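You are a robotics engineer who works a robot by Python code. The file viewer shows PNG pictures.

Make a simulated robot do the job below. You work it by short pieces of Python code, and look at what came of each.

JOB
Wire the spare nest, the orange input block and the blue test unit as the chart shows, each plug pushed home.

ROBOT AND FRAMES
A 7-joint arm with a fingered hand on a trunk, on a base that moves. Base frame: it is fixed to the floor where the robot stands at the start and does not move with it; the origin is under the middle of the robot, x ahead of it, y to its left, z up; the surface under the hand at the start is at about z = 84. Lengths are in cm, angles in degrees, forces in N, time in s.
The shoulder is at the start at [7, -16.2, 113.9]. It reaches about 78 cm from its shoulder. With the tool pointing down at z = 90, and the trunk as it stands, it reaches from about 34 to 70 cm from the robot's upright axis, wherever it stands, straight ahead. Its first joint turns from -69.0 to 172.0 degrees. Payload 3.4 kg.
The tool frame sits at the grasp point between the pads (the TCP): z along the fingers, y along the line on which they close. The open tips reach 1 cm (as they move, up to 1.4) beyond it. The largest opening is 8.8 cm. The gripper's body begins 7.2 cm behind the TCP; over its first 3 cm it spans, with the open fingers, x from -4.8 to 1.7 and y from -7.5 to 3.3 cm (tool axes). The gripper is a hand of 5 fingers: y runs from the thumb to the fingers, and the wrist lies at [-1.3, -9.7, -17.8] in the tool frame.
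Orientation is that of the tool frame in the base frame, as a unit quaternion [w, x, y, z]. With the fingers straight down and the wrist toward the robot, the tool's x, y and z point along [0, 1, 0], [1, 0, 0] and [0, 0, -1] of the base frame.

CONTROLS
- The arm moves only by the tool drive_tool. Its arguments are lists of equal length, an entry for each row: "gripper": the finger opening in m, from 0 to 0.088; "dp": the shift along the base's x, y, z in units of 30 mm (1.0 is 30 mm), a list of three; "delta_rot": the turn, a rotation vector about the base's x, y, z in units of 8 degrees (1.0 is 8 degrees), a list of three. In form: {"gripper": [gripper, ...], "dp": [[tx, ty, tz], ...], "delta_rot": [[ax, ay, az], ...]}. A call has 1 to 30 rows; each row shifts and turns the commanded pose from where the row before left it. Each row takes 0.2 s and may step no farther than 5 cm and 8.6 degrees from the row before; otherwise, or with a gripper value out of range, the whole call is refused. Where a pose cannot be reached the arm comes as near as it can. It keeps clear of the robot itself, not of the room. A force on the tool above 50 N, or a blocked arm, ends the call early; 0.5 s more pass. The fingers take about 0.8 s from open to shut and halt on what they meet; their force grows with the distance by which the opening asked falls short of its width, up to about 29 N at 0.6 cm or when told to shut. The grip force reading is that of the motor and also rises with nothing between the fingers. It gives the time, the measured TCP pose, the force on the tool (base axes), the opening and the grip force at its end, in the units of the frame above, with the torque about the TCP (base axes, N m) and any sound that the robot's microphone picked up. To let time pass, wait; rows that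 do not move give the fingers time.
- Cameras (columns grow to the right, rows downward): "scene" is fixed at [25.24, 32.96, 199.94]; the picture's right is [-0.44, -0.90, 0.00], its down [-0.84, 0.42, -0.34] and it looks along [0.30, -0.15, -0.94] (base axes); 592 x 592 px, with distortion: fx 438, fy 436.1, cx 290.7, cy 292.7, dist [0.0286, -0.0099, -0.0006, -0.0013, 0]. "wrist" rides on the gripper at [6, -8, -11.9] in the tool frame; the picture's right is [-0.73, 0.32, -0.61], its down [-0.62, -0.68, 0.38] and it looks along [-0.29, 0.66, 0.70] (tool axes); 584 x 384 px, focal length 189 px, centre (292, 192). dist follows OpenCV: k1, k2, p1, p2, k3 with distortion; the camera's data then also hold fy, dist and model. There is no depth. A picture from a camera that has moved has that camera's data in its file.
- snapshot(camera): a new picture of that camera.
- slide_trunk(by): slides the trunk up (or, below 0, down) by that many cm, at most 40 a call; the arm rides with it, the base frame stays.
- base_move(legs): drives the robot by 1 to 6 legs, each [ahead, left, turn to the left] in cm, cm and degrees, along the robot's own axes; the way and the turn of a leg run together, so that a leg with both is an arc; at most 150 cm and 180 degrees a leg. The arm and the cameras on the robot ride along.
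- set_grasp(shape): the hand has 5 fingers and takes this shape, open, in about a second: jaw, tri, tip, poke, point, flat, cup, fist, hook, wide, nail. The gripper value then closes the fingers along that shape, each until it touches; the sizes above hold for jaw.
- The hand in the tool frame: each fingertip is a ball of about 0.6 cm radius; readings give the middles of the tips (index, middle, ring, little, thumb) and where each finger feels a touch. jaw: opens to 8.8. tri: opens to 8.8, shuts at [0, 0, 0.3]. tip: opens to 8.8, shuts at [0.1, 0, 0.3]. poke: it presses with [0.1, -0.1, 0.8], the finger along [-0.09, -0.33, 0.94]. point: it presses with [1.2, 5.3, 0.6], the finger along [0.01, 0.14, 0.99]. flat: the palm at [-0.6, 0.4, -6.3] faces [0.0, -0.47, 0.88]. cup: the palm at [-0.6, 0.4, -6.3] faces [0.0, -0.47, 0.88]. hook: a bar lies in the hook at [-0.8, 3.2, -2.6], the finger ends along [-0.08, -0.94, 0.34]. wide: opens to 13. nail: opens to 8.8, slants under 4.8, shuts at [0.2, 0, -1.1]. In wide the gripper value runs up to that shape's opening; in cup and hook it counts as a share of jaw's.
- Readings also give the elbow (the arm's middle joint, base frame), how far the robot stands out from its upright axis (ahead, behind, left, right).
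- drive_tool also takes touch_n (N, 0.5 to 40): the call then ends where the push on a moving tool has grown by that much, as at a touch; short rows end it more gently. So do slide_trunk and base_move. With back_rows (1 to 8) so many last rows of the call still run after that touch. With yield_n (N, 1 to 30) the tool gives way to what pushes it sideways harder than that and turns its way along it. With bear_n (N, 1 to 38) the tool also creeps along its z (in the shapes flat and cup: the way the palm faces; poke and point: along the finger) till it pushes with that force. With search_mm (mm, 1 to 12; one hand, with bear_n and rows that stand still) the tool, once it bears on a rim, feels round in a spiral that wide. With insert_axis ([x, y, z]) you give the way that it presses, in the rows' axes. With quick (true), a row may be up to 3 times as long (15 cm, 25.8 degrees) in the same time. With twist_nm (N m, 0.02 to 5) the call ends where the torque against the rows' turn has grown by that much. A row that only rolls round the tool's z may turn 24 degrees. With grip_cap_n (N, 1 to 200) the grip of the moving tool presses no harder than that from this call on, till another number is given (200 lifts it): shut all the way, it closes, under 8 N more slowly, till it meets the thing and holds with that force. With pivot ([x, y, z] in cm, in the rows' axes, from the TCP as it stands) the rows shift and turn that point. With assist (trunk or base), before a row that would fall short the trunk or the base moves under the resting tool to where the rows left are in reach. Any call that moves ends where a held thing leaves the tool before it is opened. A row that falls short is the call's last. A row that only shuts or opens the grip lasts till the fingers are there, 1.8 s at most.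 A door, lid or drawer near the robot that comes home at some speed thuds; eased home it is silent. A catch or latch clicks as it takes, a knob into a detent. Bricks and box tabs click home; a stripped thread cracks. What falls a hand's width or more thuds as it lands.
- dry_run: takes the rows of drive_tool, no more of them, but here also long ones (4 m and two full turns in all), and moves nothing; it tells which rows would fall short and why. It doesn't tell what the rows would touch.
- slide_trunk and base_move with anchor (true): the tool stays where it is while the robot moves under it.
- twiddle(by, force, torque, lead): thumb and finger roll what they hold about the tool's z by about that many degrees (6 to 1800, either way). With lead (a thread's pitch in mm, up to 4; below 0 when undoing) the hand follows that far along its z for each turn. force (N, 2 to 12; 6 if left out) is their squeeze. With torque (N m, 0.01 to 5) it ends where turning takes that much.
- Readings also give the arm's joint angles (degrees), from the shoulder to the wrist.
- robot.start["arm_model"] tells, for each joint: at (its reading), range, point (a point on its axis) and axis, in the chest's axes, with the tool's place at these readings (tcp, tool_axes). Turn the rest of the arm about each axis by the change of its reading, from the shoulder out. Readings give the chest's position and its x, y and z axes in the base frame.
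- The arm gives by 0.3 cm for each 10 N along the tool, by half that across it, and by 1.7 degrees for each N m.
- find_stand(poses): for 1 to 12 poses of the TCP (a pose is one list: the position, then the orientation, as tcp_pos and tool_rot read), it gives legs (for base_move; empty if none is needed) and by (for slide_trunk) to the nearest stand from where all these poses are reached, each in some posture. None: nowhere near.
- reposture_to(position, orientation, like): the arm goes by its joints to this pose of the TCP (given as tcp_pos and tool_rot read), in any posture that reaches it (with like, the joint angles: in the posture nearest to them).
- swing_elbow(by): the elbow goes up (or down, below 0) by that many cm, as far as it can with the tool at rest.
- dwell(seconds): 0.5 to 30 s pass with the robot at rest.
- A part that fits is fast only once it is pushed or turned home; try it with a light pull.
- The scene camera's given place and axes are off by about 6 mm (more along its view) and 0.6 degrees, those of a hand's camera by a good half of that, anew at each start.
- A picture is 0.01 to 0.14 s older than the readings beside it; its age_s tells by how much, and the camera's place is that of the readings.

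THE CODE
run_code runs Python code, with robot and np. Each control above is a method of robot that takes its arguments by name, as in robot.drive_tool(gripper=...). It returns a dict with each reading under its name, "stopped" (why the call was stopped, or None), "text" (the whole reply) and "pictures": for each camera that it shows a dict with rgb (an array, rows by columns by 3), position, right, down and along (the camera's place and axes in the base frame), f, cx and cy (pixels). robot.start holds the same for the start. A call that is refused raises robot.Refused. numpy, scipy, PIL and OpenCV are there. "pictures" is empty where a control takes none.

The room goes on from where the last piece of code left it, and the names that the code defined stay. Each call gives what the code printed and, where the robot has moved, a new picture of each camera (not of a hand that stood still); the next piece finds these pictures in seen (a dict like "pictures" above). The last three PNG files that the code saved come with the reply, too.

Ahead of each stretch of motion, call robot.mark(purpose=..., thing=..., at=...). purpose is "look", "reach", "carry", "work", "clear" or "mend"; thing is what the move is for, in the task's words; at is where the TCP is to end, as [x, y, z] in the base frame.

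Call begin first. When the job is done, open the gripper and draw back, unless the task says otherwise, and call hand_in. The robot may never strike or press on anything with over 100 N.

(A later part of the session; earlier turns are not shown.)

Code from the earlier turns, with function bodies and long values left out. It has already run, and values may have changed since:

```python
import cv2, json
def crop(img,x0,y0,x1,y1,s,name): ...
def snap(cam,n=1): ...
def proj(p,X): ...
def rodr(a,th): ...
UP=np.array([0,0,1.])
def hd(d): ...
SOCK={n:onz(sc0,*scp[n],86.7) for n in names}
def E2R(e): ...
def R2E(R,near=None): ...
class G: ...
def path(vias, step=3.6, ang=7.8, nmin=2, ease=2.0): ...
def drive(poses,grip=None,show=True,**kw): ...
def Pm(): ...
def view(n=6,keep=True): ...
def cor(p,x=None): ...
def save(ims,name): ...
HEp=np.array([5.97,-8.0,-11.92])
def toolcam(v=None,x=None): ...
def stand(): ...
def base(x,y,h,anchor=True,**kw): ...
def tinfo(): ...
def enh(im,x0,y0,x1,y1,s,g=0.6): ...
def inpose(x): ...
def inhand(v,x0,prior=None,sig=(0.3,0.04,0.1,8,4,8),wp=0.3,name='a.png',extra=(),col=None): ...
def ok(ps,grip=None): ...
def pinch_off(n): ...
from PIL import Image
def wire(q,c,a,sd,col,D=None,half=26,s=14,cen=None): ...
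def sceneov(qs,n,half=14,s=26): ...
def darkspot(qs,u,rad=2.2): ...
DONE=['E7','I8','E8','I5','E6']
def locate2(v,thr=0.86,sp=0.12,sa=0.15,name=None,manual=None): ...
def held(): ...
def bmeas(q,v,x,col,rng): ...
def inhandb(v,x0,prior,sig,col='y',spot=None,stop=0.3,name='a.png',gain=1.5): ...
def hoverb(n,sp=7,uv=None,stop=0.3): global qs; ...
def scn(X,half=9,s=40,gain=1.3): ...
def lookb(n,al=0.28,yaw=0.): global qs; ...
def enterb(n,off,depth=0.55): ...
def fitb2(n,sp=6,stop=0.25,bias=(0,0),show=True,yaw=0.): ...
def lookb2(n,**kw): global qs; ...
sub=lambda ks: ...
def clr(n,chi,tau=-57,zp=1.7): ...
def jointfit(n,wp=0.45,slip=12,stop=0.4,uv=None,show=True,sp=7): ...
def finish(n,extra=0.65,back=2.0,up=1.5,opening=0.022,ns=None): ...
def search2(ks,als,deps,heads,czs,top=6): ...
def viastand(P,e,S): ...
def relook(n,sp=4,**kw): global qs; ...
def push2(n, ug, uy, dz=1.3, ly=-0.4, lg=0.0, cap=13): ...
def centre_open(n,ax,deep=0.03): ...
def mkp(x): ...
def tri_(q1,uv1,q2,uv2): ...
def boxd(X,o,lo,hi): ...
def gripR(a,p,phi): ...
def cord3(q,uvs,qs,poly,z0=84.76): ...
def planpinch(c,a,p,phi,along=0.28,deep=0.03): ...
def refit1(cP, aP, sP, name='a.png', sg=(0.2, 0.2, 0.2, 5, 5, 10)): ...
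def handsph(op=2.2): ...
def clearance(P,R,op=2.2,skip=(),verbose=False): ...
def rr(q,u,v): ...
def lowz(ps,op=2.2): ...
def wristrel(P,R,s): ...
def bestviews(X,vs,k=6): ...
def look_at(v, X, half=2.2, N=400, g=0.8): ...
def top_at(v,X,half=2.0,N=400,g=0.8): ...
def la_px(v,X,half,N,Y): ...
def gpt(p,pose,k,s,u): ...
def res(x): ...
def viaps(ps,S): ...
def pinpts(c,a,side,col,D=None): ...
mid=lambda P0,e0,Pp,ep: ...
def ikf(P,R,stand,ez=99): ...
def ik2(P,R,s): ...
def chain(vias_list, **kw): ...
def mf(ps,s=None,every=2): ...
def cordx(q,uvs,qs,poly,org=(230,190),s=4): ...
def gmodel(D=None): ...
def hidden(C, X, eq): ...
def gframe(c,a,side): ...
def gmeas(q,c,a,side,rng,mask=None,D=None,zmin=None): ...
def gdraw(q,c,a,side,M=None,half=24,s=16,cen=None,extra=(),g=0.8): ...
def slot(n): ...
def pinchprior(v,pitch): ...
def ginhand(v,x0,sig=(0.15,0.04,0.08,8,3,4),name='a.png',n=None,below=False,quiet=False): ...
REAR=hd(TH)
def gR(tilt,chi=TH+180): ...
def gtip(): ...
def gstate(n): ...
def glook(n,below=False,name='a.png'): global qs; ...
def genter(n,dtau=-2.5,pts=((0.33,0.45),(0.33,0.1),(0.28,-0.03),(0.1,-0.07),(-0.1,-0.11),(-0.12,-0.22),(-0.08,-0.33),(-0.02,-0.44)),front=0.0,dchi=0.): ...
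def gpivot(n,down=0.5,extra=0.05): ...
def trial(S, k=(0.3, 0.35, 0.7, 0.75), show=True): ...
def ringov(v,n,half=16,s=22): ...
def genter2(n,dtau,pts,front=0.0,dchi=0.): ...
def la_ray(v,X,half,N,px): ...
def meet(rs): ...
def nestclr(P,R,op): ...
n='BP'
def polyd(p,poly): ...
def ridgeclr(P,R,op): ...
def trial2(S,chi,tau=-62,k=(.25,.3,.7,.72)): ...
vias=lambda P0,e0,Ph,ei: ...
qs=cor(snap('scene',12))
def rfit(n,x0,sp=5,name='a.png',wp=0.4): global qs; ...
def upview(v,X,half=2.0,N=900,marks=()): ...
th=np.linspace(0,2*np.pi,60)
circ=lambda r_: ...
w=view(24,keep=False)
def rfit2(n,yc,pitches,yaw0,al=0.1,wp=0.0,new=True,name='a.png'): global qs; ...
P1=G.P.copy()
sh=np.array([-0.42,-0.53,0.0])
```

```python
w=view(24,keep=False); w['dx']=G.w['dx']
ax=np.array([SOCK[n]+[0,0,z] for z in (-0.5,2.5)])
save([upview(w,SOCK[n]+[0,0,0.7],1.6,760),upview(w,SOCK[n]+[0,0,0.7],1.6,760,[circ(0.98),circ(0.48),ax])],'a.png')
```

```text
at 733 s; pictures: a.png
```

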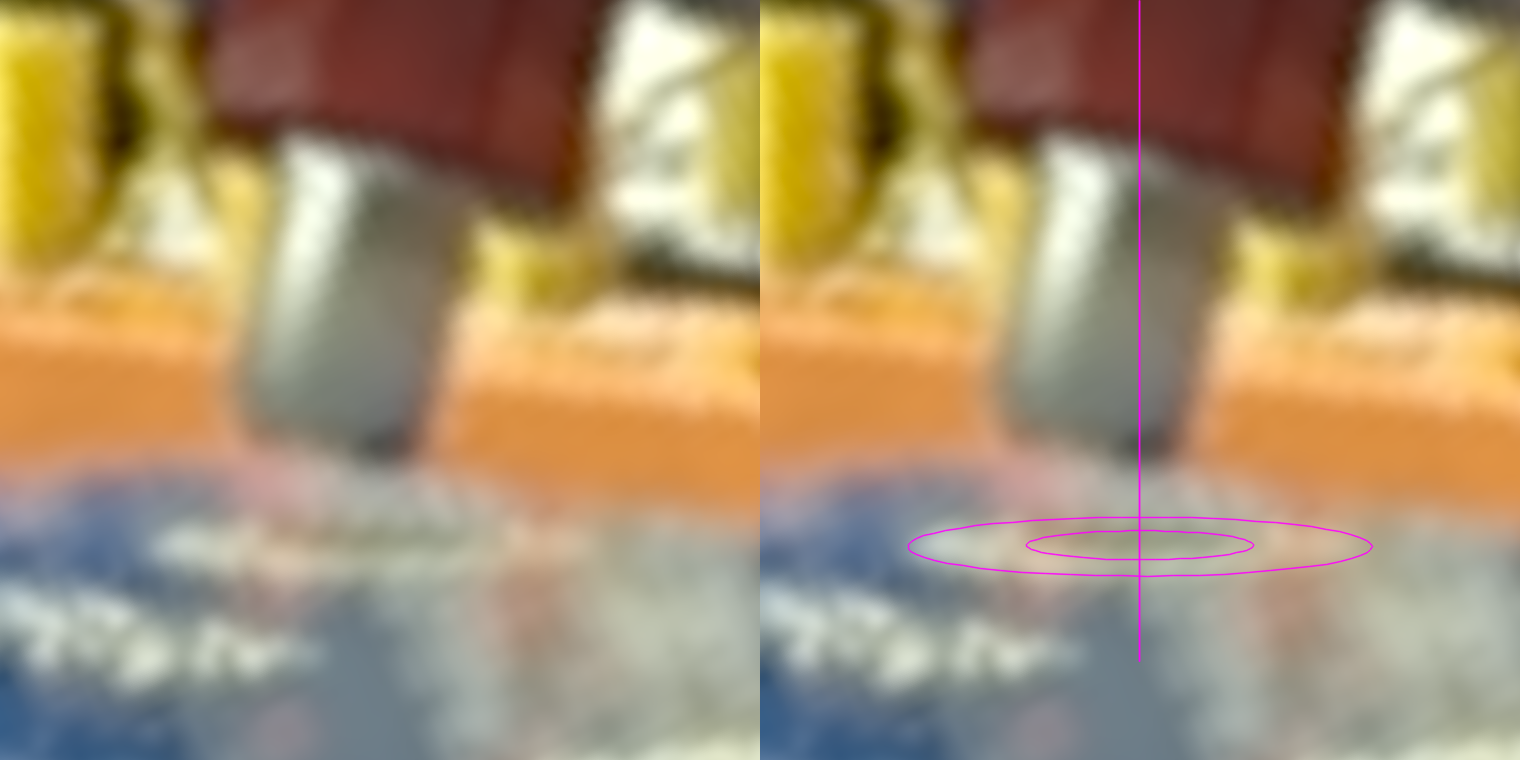

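```python
robot.mark(purpose='work',thing=G.thing,at=(SOCK[n]+[0,0,1.4]).tolist())
P1=G.P.copy()
r=drive([(P1+np.array(d),G.R) for d in ((0.02,-0.12,-0.08),(0.04,-0.17,-0.24),(0.09,-0.17,-0.36),(0.18,-0.17,-0.46),(0.24,-0.17,-0.56),(0.23,-0.17,-0.67),(0.19,-0.17,-0.78),(0.17,-0.17,-0.87),(0.17,-0.17,-0.87))],0.0,touch_n=2.0); tinfo()
out=rfit2(n,0.19,(5,10,15),6,al=-0.05,wp=0.0)
w=view(16,keep=False); w['dx']=G.w['dx']
save([upview(w,SOCK[n]+[0,0,0.7],1.6,700),upview(w,SOCK[n]+[0,0,0.7],1.6,700,[circ(0.98),circ(0.48),ax])],'b.png')
```

```text
t 734.5 P [34.5  -4.84 89.98] e [120.18 -66.98  -0.47] dP [0. 0. 0.] F [0.0, 0.6, 0.4] open 1.28 4.9 q [  -3   22  -92   80   92   66 -138] elb 114 cz 143.74 | touch: [[-0.07, 1.15, 0.28], -, -, -, [-0.02, -0.77, 0.23]] / joints allow a turn about the tool's z of: [40.0, -20.0] / stopped in row 7: the force on the tool changed by as much as was asked; the commanded pose now lies on the row's line, as far along as the tool got
STOPPED: stopped in row 7: the force on the tool changed by as much as was asked; the commanded pose now lies on the row's line, as far along as the tool got
 idx [0.   1.07 0.33] touch [-0.07  1.15  0.28] rel [-0.07  0.08 -0.05] down -0.08; thumb [-0.04 -1.16  0.22] touch [-0.02 -0.77  0.23] rel [0.02 0.39 0.01] down 0.02; []
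located by [] ['I4', 'E5', 'I7', 'I1', 'E4', 'I2'] dx [-0.02  0.04  0.03 -0.06 -0.03 -0.01] true-cmd [ 0.14  0.01 -0.23] true-read [ 0.14  0.01 -0.23]
pinch-socket: g 0.68 y -0.45 z 2.05 force g 0.3 y 0.5 z 0.4
in hand [ 0.02  0.19  0.02  4.93  9.59 27.43] sd [0.69 0.96] cost 0.33 n 57 tip [2.51 0.62 0.52]
   ball centre [-0.03  0.13  0.03] los 0.10 lat 0.09 lowest -0.42 lean [-20.27  -0.28] top [ 0.43 -0.18]
in hand [ 0.08  0.19  0.02  9.91 12.64 30.23] sd [0.68 0.88] cost 0.35 n 57 tip [2.5  0.77 0.74]
   ball centre [ 0.06  0.32 -0.05] los 0.31 lat 0.11 lowest -0.50 lean [-17.58   4.76] top [-0.23 -0.28]
in hand [ 0.07  0.19  0.02 14.93 15.41 -5.27] sd [0.68 0.86] cost 0.34 n 56 tip [2.4  0.89 0.94]
   ball centre [ 0.17  0.5  -0.03] los 0.52 lat 0.10 lowest -0.48 lean [-14.68   9.55] top [-0.92 -0.31]
at 735 s; pictures: scene, wrist, a.png, b.png
```

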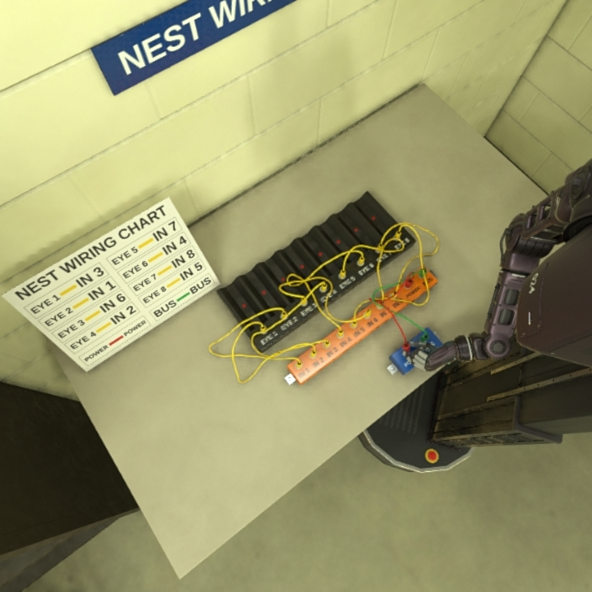

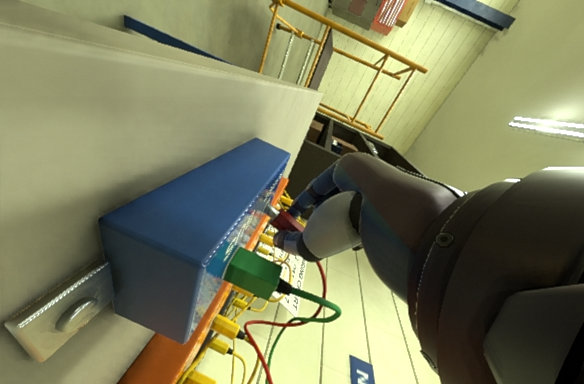

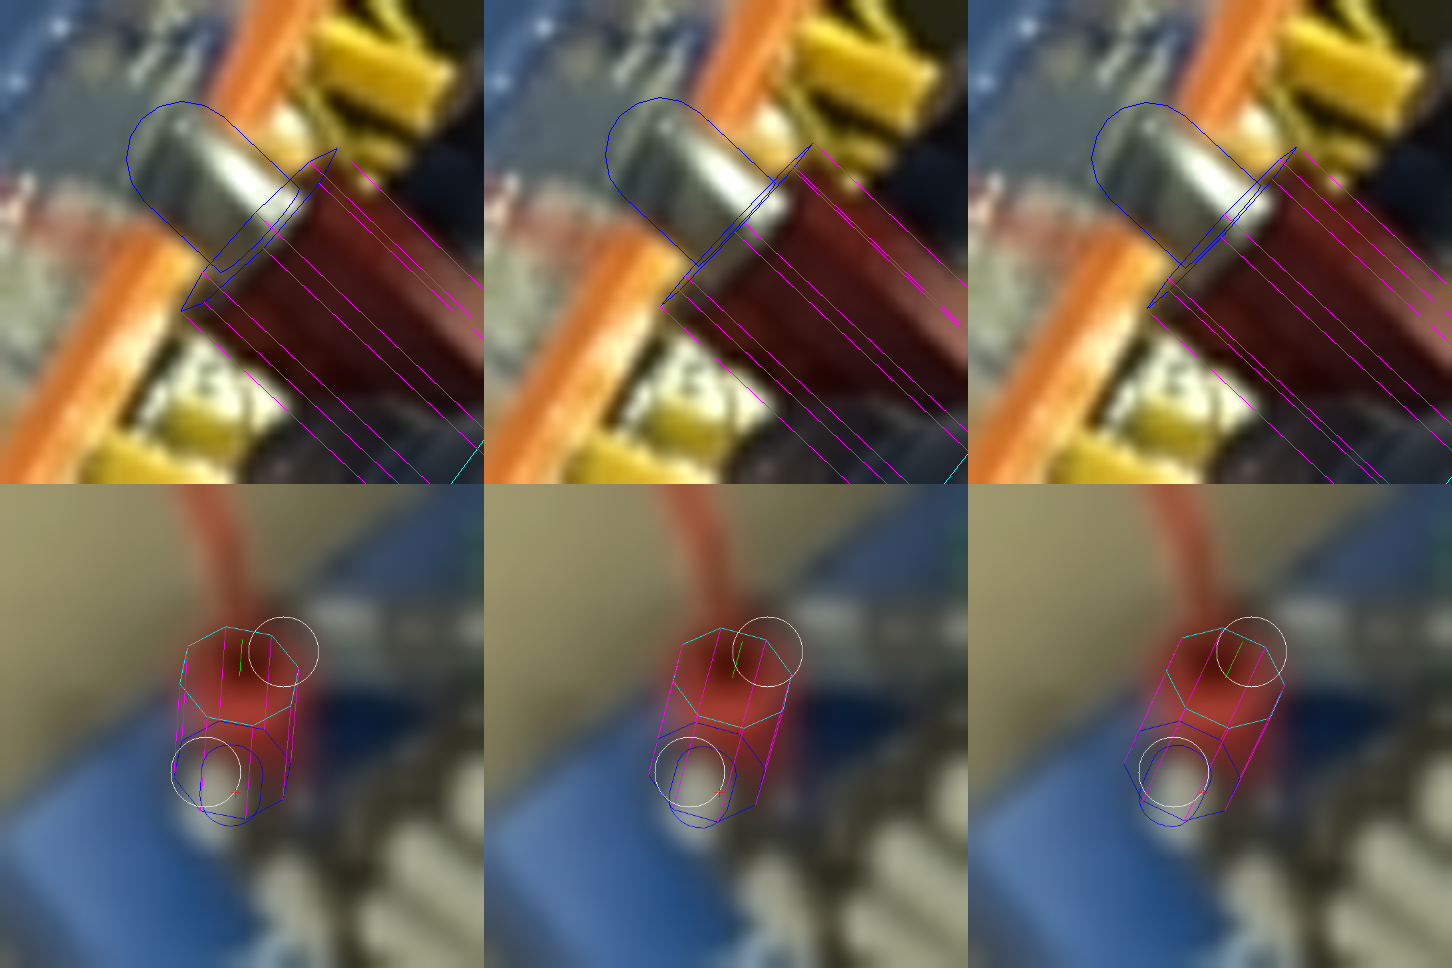

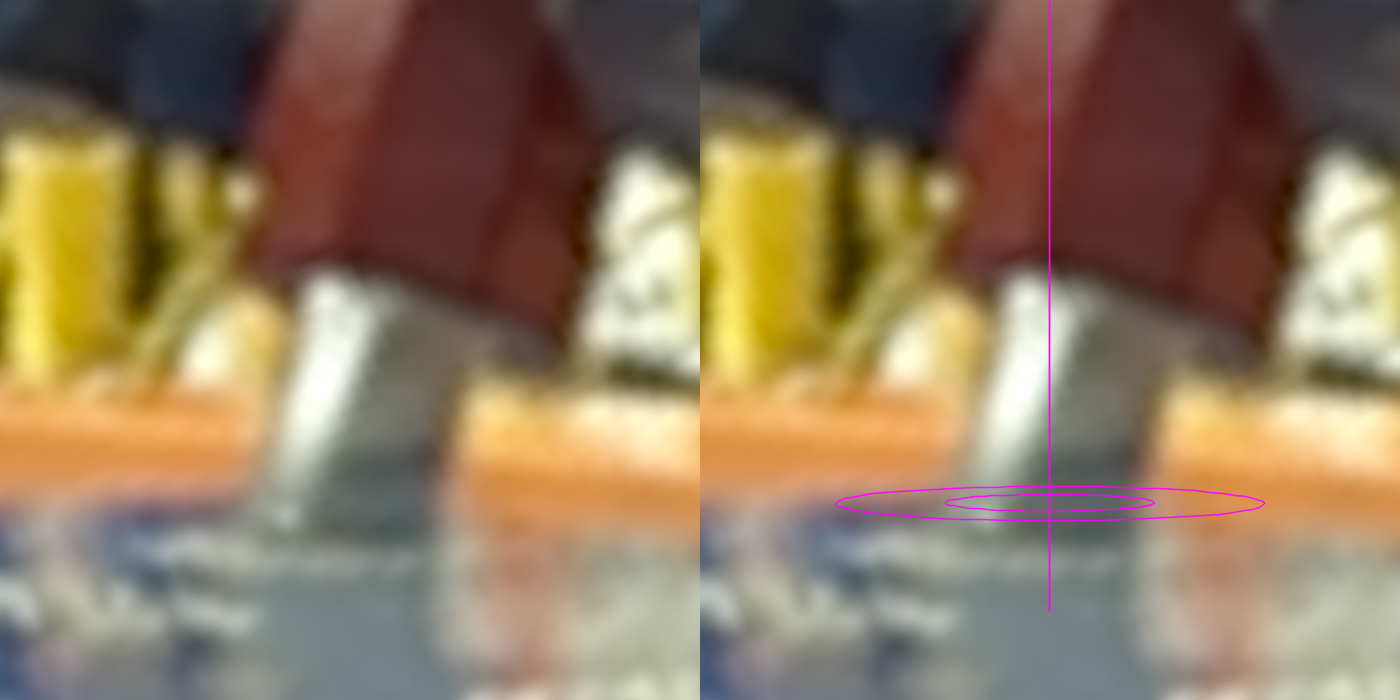

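```python
x_=0.35*out[0][0][0]+0.65*out[1][0][0]; G.x=x_; G.mid=(G.w['tips'][0]+G.w['tips'][4])/2+[0,0.04,0]; G.c,G.a,G.side=inpose(x_)
aw=G.Rt@G.a; tipv=G.c+G.a*(1.35+1.22); axr=np.cross(aw,-UP); ang=np.degrees(np.arcsin(np.linalg.norm(axr))); axr/=np.linalg.norm(axr); print(ang,axr,tipv)
def about(angle,dz,d=(0,0,0)):
    Rr=rodr(axr,np.radians(angle)); return (G.P+G.Rt@tipv-Rr@G.Rt@tipv+np.array(d)-[0,0,dz],Rr@G.R)
A_=ang-4.0
ps=[about(A_*k,z) for k,z in ((0.15,-0.02),(0.4,0.0),(0.65,0.04),(0.87,0.1),(1,0.18),(1,0.28),(1,0.38),(1,0.48),(1,0.48))]
print(ps[-1][0],R2E(ps[-1][1],120),clearance(*ps[-1],1.6,verbose=True),clearance(ps[-1][0]-[0,0,1.0],ps[-1][1],1.6,verbose=True),'camera',ps[-1][0]+ps[-1][1]@HEp)
ok(ps+[(ps[-1][0]-[0,0,1.4],ps[-1][1])],0)
```

```text
19.119823654545133 [-0.16 -0.99  0.  ] [2.49 0.71 0.66]
[33.82 -4.73 89.61] [119.29 -78.76   9.06] [(1.11, 'blue', 0), (1.23, 'table', 25), (1.64, 'BB', 19)] [(0.11, 'blue', 0), (0.23, 'table', 25), (1.64, 'BB', 19)] camera [ 26.75 -18.39  87.38]
10 rows: every row is in reach
at 735 s; pictures: scene, wrist
```

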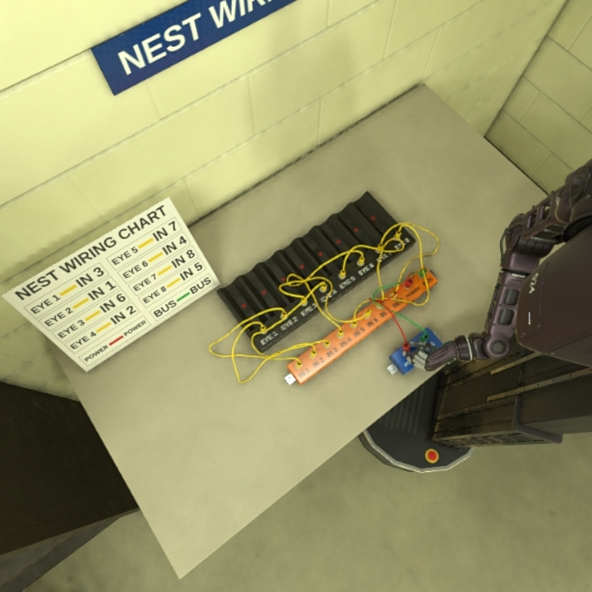

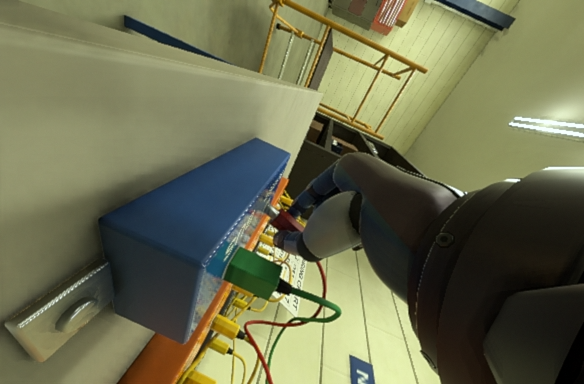

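```python
A_=ang-5.5
ps=[about(A_*k,z) for k,z in ((0.15,-0.02),(0.4,0.0),(0.65,0.04),(0.87,0.1),(1,0.18),(1,0.28),(1,0.38),(1,0.48),(1,0.48))]
r=drive(ps,0.0,touch_n=3.0); tinfo()
out=rfit2(n,0.19,(4,9,14),10,al=0.0,wp=0.0)
w=view(16,keep=False); w['dx']=G.w['dx']
save([upview(w,SOCK[n]+[0,0,0.7],1.6,700),upview(w,SOCK[n]+[0,0,0.7],1.6,700,[circ(0.98),circ(0.48),ax])],'b.png')
```

```text
t 736.9 P [33.96 -4.62 89.81] e [119.56 -77.32   8.2 ] dP [0. 0. 0.] F [-0.2, 0.5, 1.4] open 1.11 10.0 q [  -9   16  -85   71   83   67 -146] elb 114 cz 143.75 | touch: [[0.06, 1.05, 0.24], -, -, -, [0.07, -0.69, 0.13]] / joints allow a turn about the tool's z of: [30.0, -10.0] / stopped in row 9: the force on the tool changed by as much as was asked; the commanded pose now lies on the row's line, as far along as the tool got
STOPPED: stopped in row 9: the force on the tool changed by as much as was asked; the commanded pose now lies on the row's line, as far along as the tool got
 idx [0.   1.07 0.33] touch [0.06 1.05 0.24] rel [ 0.06 -0.02 -0.09] down 0.04; thumb [-0.03 -1.14  0.26] touch [ 0.07 -0.69  0.13] rel [ 0.1   0.45 -0.13] down 0.13; []
located by [] ['I8', 'I4', 'E5', 'I7', 'I1', 'I3', 'E4', 'I2'] dx [-0.03  0.03  0.01 -0.01 -0.02 -0.01] true-cmd [ 0.05 -0.15 -0.03] true-read [ 0.05 -0.15 -0.03]
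pinch-socket: g 0.20 y -0.07 z 2.12 force g 0.1 y 0.5 z 1.4
in hand [-0.1   0.18 -0.01  4.05  4.45 19.98] sd [0.68 0.81] cost 0.19 n 52 tip [2.45 0.38 0.46]
   ball centre [-0.09 -0.08  0.06] los -0.11 lat 0.05 lowest -0.39 lean [-5.72 -7.39] top [0.34 0.18]
in hand [-0.06  0.18 -0.01  8.97  7.57 20.68] sd [0.67 0.8 ] cost 0.22 n 52 tip [2.44 0.52 0.68]
   ball centre [0.   0.11 0.01] los 0.10 lat 0.05 lowest -0.44 lean [-2.97 -2.33] top [-0.37  0.14]
in hand [-0.03  0.18  0.   14.09 11.34 22.53] sd [0.69 0.75] cost 0.24 n 53 tip [2.39 0.69 0.9 ]
   ball centre [ 0.1   0.32 -0.01] los 0.33 lat 0.07 lowest -0.46 lean [-0.41  3.43] top [-1.09  0.17]
at 737 s; pictures: scene, wrist, a.png, b.png
```

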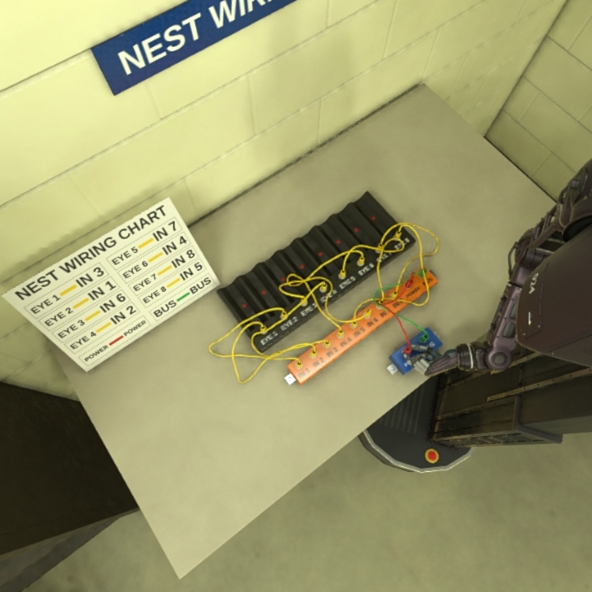

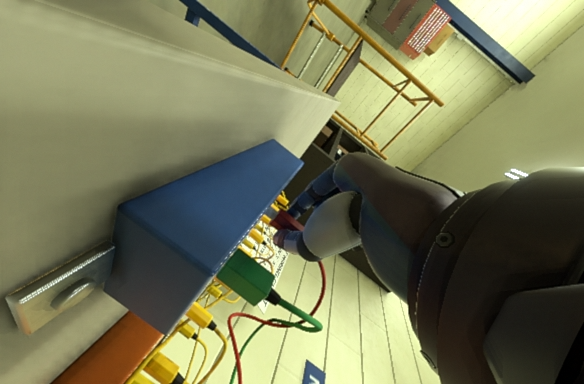

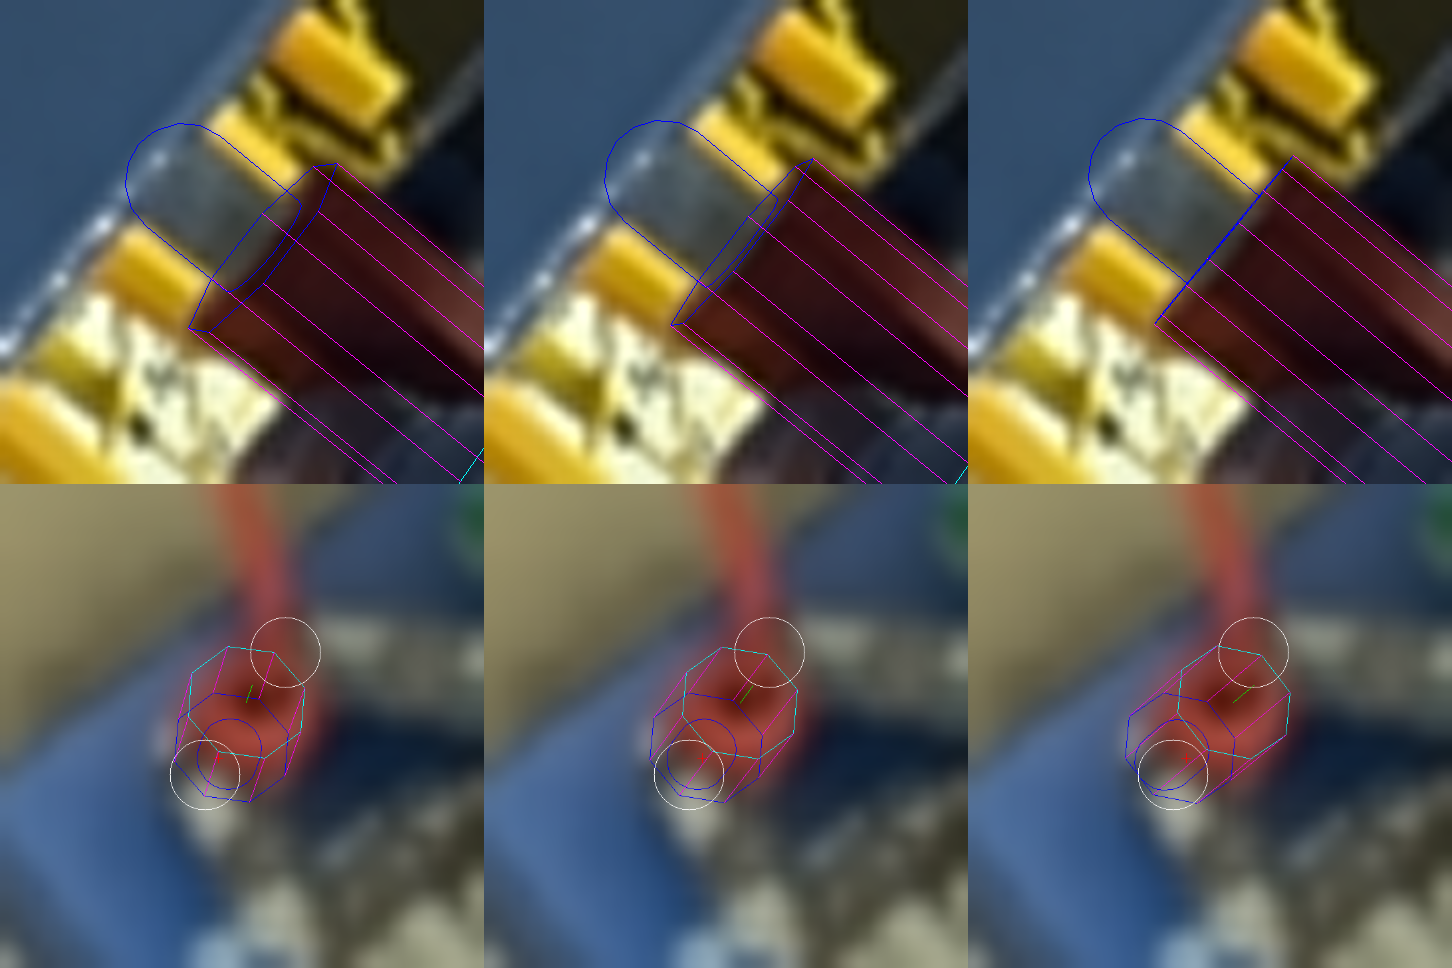

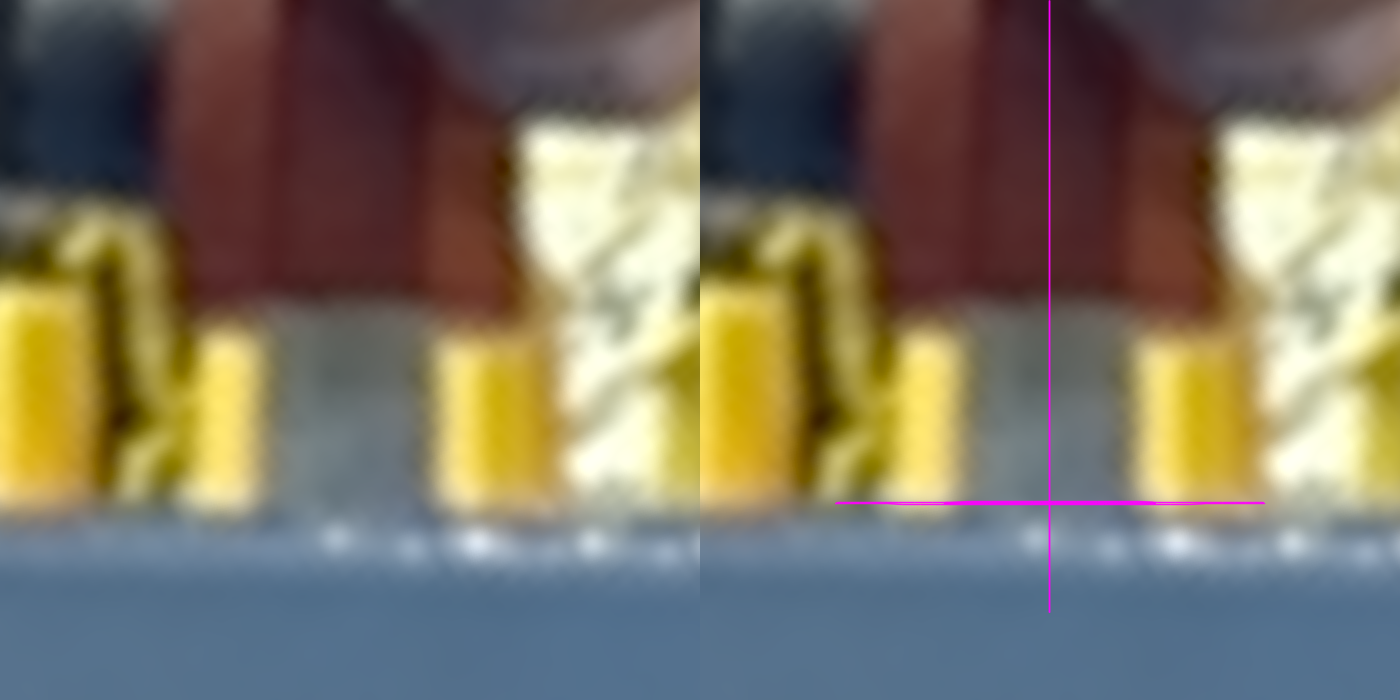

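```python
r=push2(n,-0.15,-0.06,dz=1.5,ly=-0.42,lg=0.0,cap=15); print(G.snap)
w=view(8,keep=False); locate2(w); G.w=w
save([upview(w,SOCK[n]+[0,0,0.9],1.9,700),upview(w,SOCK[n]+[0,0,0.9],1.9,700,[circ(0.98),circ(0.48),ax])],'b.png')
```

```text
t 738.7 P [34.02 -5.02 88.66] e [119.56 -77.78   7.74] dP [-0.05  0.09  0.35] F [-1.2, 3.4, 14.2] open 1.1 15.4 q [  -8   15  -86   66   81   68 -142] elb 113 cz 143.87 | touch: [[0.08, 1.21, 0.33], -, -, -, [-0.17, -0.64, 0.19]] / joints allow a turn about the tool's z of: [20.0, -20.0] / heard: snap
 idx [0.18 1.16 0.35] touch [0.08 1.21 0.33] rel [-0.1   0.05 -0.02] down -0.09; thumb [-0.15 -0.96  0.23] touch [-0.17 -0.64  0.19] rel [-0.02  0.32 -0.04] down 0.02; []
pinch-socket: g 0.04 y -0.32 z 0.92 force g 0.6 y 3.5 z 14.2
True
located by [] [] dx [0. 0. 0. 0. 0. 0.] true-cmd [-0.14  0.1   0.39] true-read [-0.1   0.01  0.04]
at 739 s; pictures: scene, wrist, b.png
```

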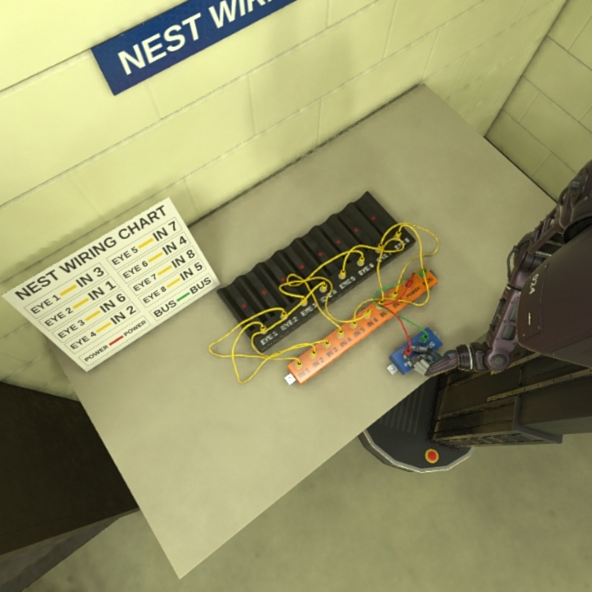

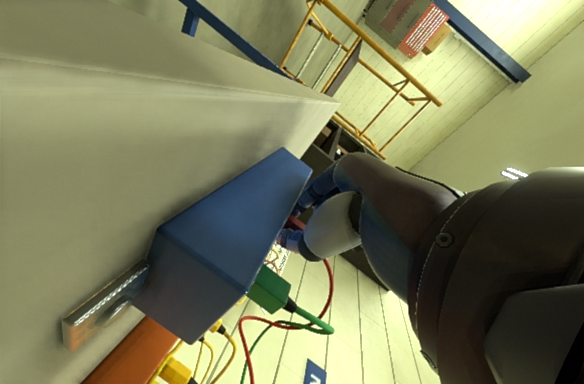

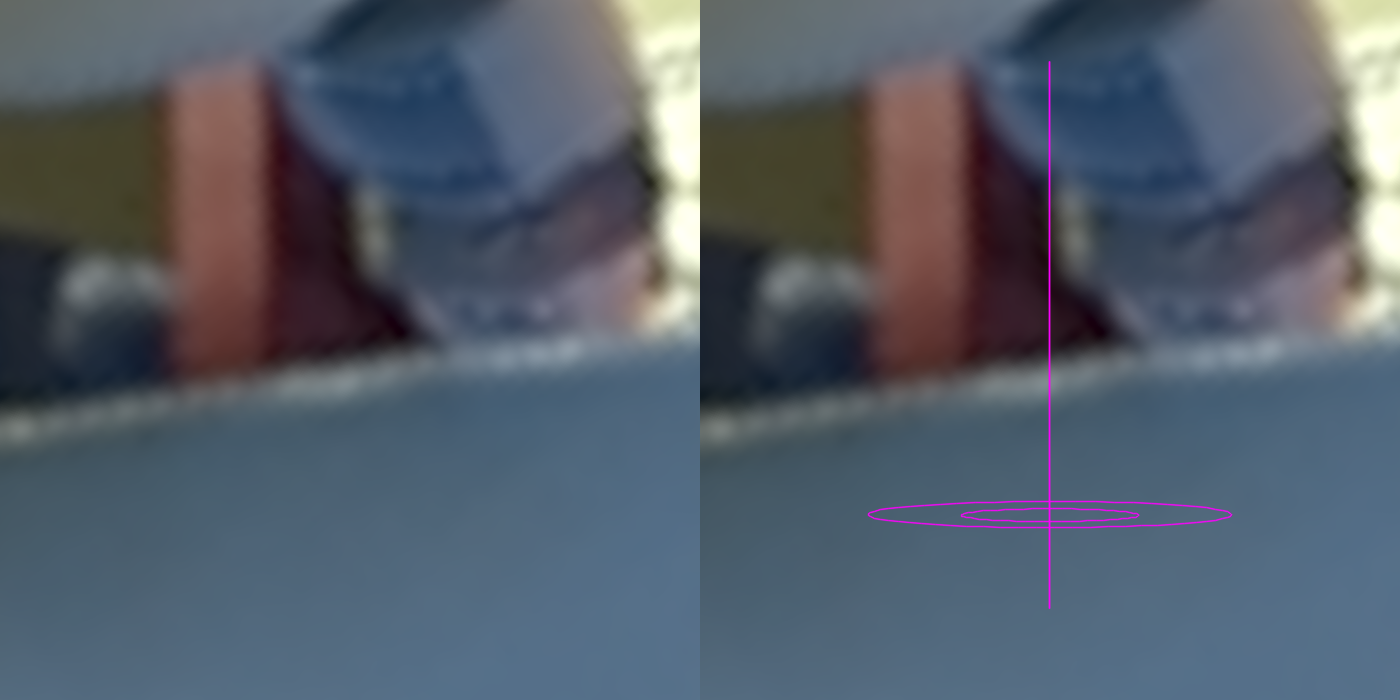

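```python
Pe=G.P+[0,0,1.0]-2.0*G.R[:,2]+[0,0,2.8]
if ok([(G.P+[0,0,1.0],G.R),(Pe,G.R)],0.025):
    print(finish(n,extra=0.6,back=2.0,up=2.8,opening=0.025)); print(len(DONE))
    w=G.w; save([upview(w,SOCK['BP']+[0,0,1.3],2.6,600),upview(w,SOCK['BB']+[0,0,1.3],2.6,600)],'a.png')
```

```text
2 rows: every row is in reach
t 740.1 P [33.87 -5.04 89.2 ] e [119.49 -77.46   8.33] dP [-0.04 -0.21 -0.06] F [-1.8, 0.6, -4.2] open 1.1 8.4 q [  -9   16  -85   69   82   67 -145] elb 114 cz 143.68 | mean force: [-2.1, 1.56, -4.35] / touch: [[0.14, 1.11, 0.28], -, -, -, [0.17, -0.72, 0.24]] / joints allow a turn about the tool's z of: [30.0, -20.0]
pinch-socket: g -0.17 y -0.38 z 1.31 force g -1.1 y 2.4 z -4.3
t 742.5 P [32.28 -5.84 92.46] e [119.67 -77.21   8.25] dP [ 0.1  -0.1  -0.03] F [-0.1, -0.2, -0.8] open 2.43 0.1 q [ -12   18  -84   79   83   67 -153] elb 114 cz 143.81 | joints allow a turn about the tool's z of: [30.0, -10.0]
located by [] ['I8', 'I5', 'I4', 'E5', 'I7', 'I3', 'E4', 'I2', 'BP'] dx [-0.04  0.05 -0.   -0.02 -0.02 -0.01] true-cmd [-0.03 -0.21 -0.09] true-read [-0.13 -0.11 -0.06]
True
20
at 743 s; pictures: scene, wrist, b.png, a.png
```

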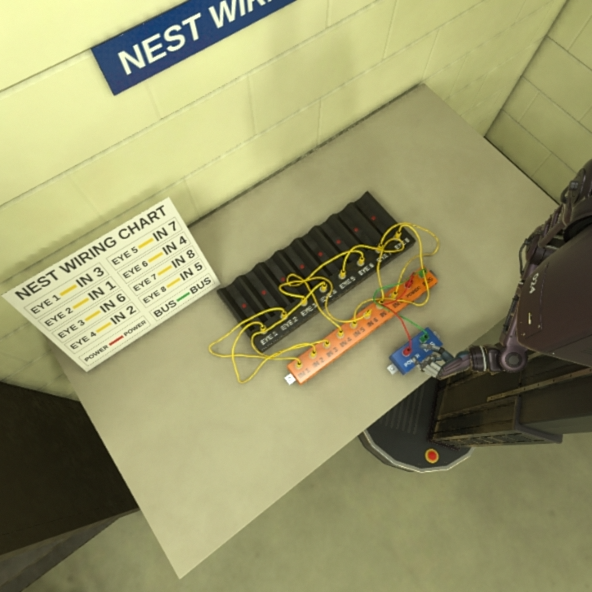

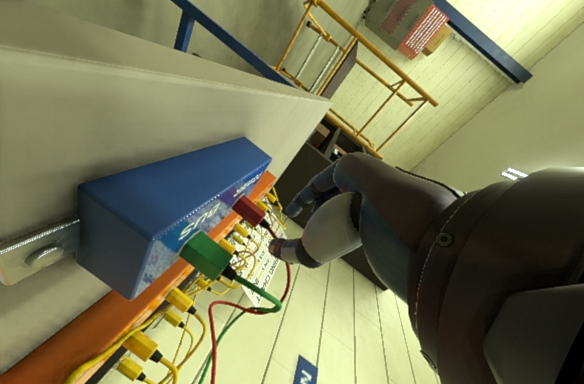

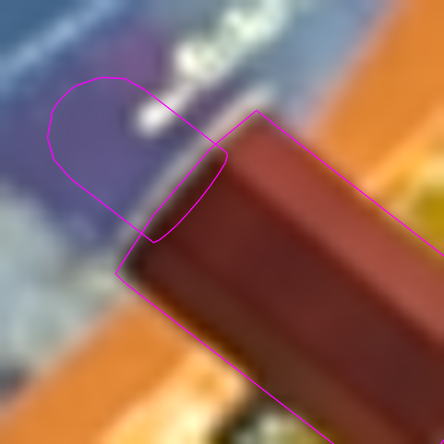

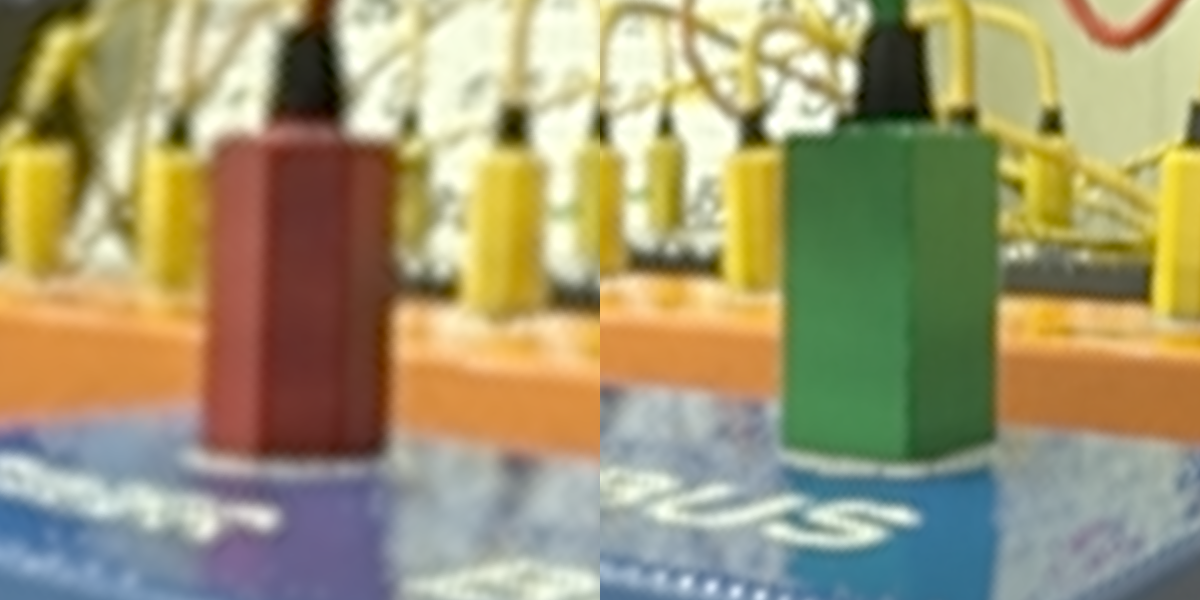

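```python
best=None
for Pe,ee in (((27,-12,103),(112,-50,0)),((28,-10,102),(112,-55,0)),((29,-9,101),(115,-60,0))):
    Pe=np.array(Pe,float); ee=np.array(ee,float); ps=path([(G.P+[-2,-1.2,3.5],G.e+(ee-G.e)*0.3),(Pe,ee)],step=2.5)
    print(np.array([ik2(P,R,stand()) for P,R in ps]).round(),clearance(Pe,E2R(ee),4))
    if ok(ps,0.04): best=ps; break
if best:
    robot.mark(purpose='clear',thing='the wired nest, input block and test unit',at=Pe.tolist()); r=drive(best,0.04)
    w=view(12); locate2(w); G.w=w; qs=cor(snap('scene',16)); crop(qs['rgb'],195,180,455,400,5,'a.png')
```

```text
[34. 34. 32. 30. 28. 26. 25. 24.] 12.95
8 rows: would fall short: row 4, 5, 6, 7, 8 (row 4: the arm would meet the robot's body; short by 0.9 cm and 2.0 degrees; no clear posture reaches the last pose from here; it does with the base -7.1 cm ahead and 7.1 to the left; it does with the tool turned by [-11.0, 28.0, 0.0] degrees about the base axes; with assist the robot looks for a place from which the rows are in reach)
[34. 33. 32. 30. 29. 27. 27.] 11.26
7 rows: would fall short: row 4, 5, 6 (row 4: the arm would meet the robot's body; short by 1.1 cm and 2.0 degrees; no clear posture reaches the last pose from here; it does with the base -7.1 cm ahead and 7.1 to the left; it does with the tool turned by [-6.0, 14.0, 0.0] degrees about the base axes; with assist the robot looks for a place from which the rows are in reach)
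[34. 33. 32. 30. 30. 30.] 9.82
6 rows: would fall short: row 4, 5, 6 (row 4: the arm would meet the robot's body; short by 1.1 cm and 3.0 degrees; no clear posture reaches the last pose from here; it does with the base -7.1 cm ahead and 7.1 to the left; it does with the tool turned by [-9.0, 7.0, -9.0] degrees about the base axes; with assist the robot looks for a place from which the rows are in reach)
at 743 s; pictures: scene, wrist
```

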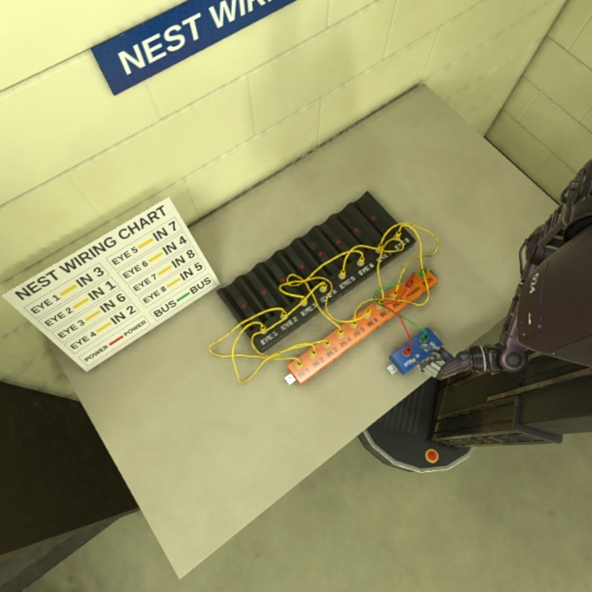

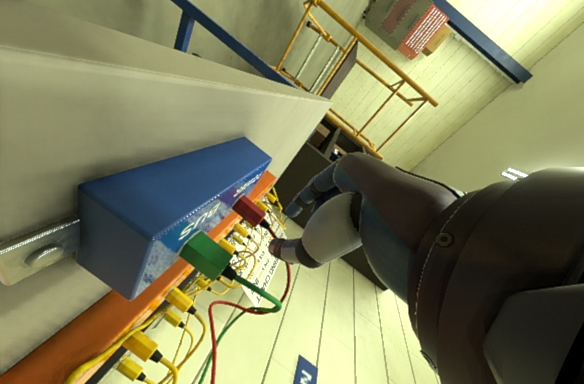

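```python
s=stand(); d=-16*REAR
robot.mark(purpose='clear',thing='the wired nest, input block and test unit',at=(Pm()+d).tolist())
r=base(s[0]+d[0],s[1]+d[1],s[2],anchor=False)
w=view(16); locate2(w); G.w=w; qs=cor(snap('scene',16)); crop(qs['rgb'],195,180,455,400,5,'a.png')
save([enh(w['rgb'],150,140,330,384,5,0.85)],'b.png')
```

```text
t 744.4 P [16.29 -8.98 92.56] e [119.66 -77.52   8.34] dP [0. 0. 0.] F [-0.7, 1.3, -0.1] open 2.43 0.1 q [ -12   18  -84   79   82   67 -153] elb 114 cz 143.89 | 
stand [  4.5 -23.7  47.1 143.9] [4.57, -23.58, 47.1] None
located by [] ['I7', 'I6', 'BP'] dx [-0.01  0.01  0.01 -0.01 -0.01 -0.  ] true-cmd [-0.02  0.04 -0.09] true-read [-0.02  0.04 -0.09]
at 744 s; pictures: scene, wrist, a.png, b.png
```

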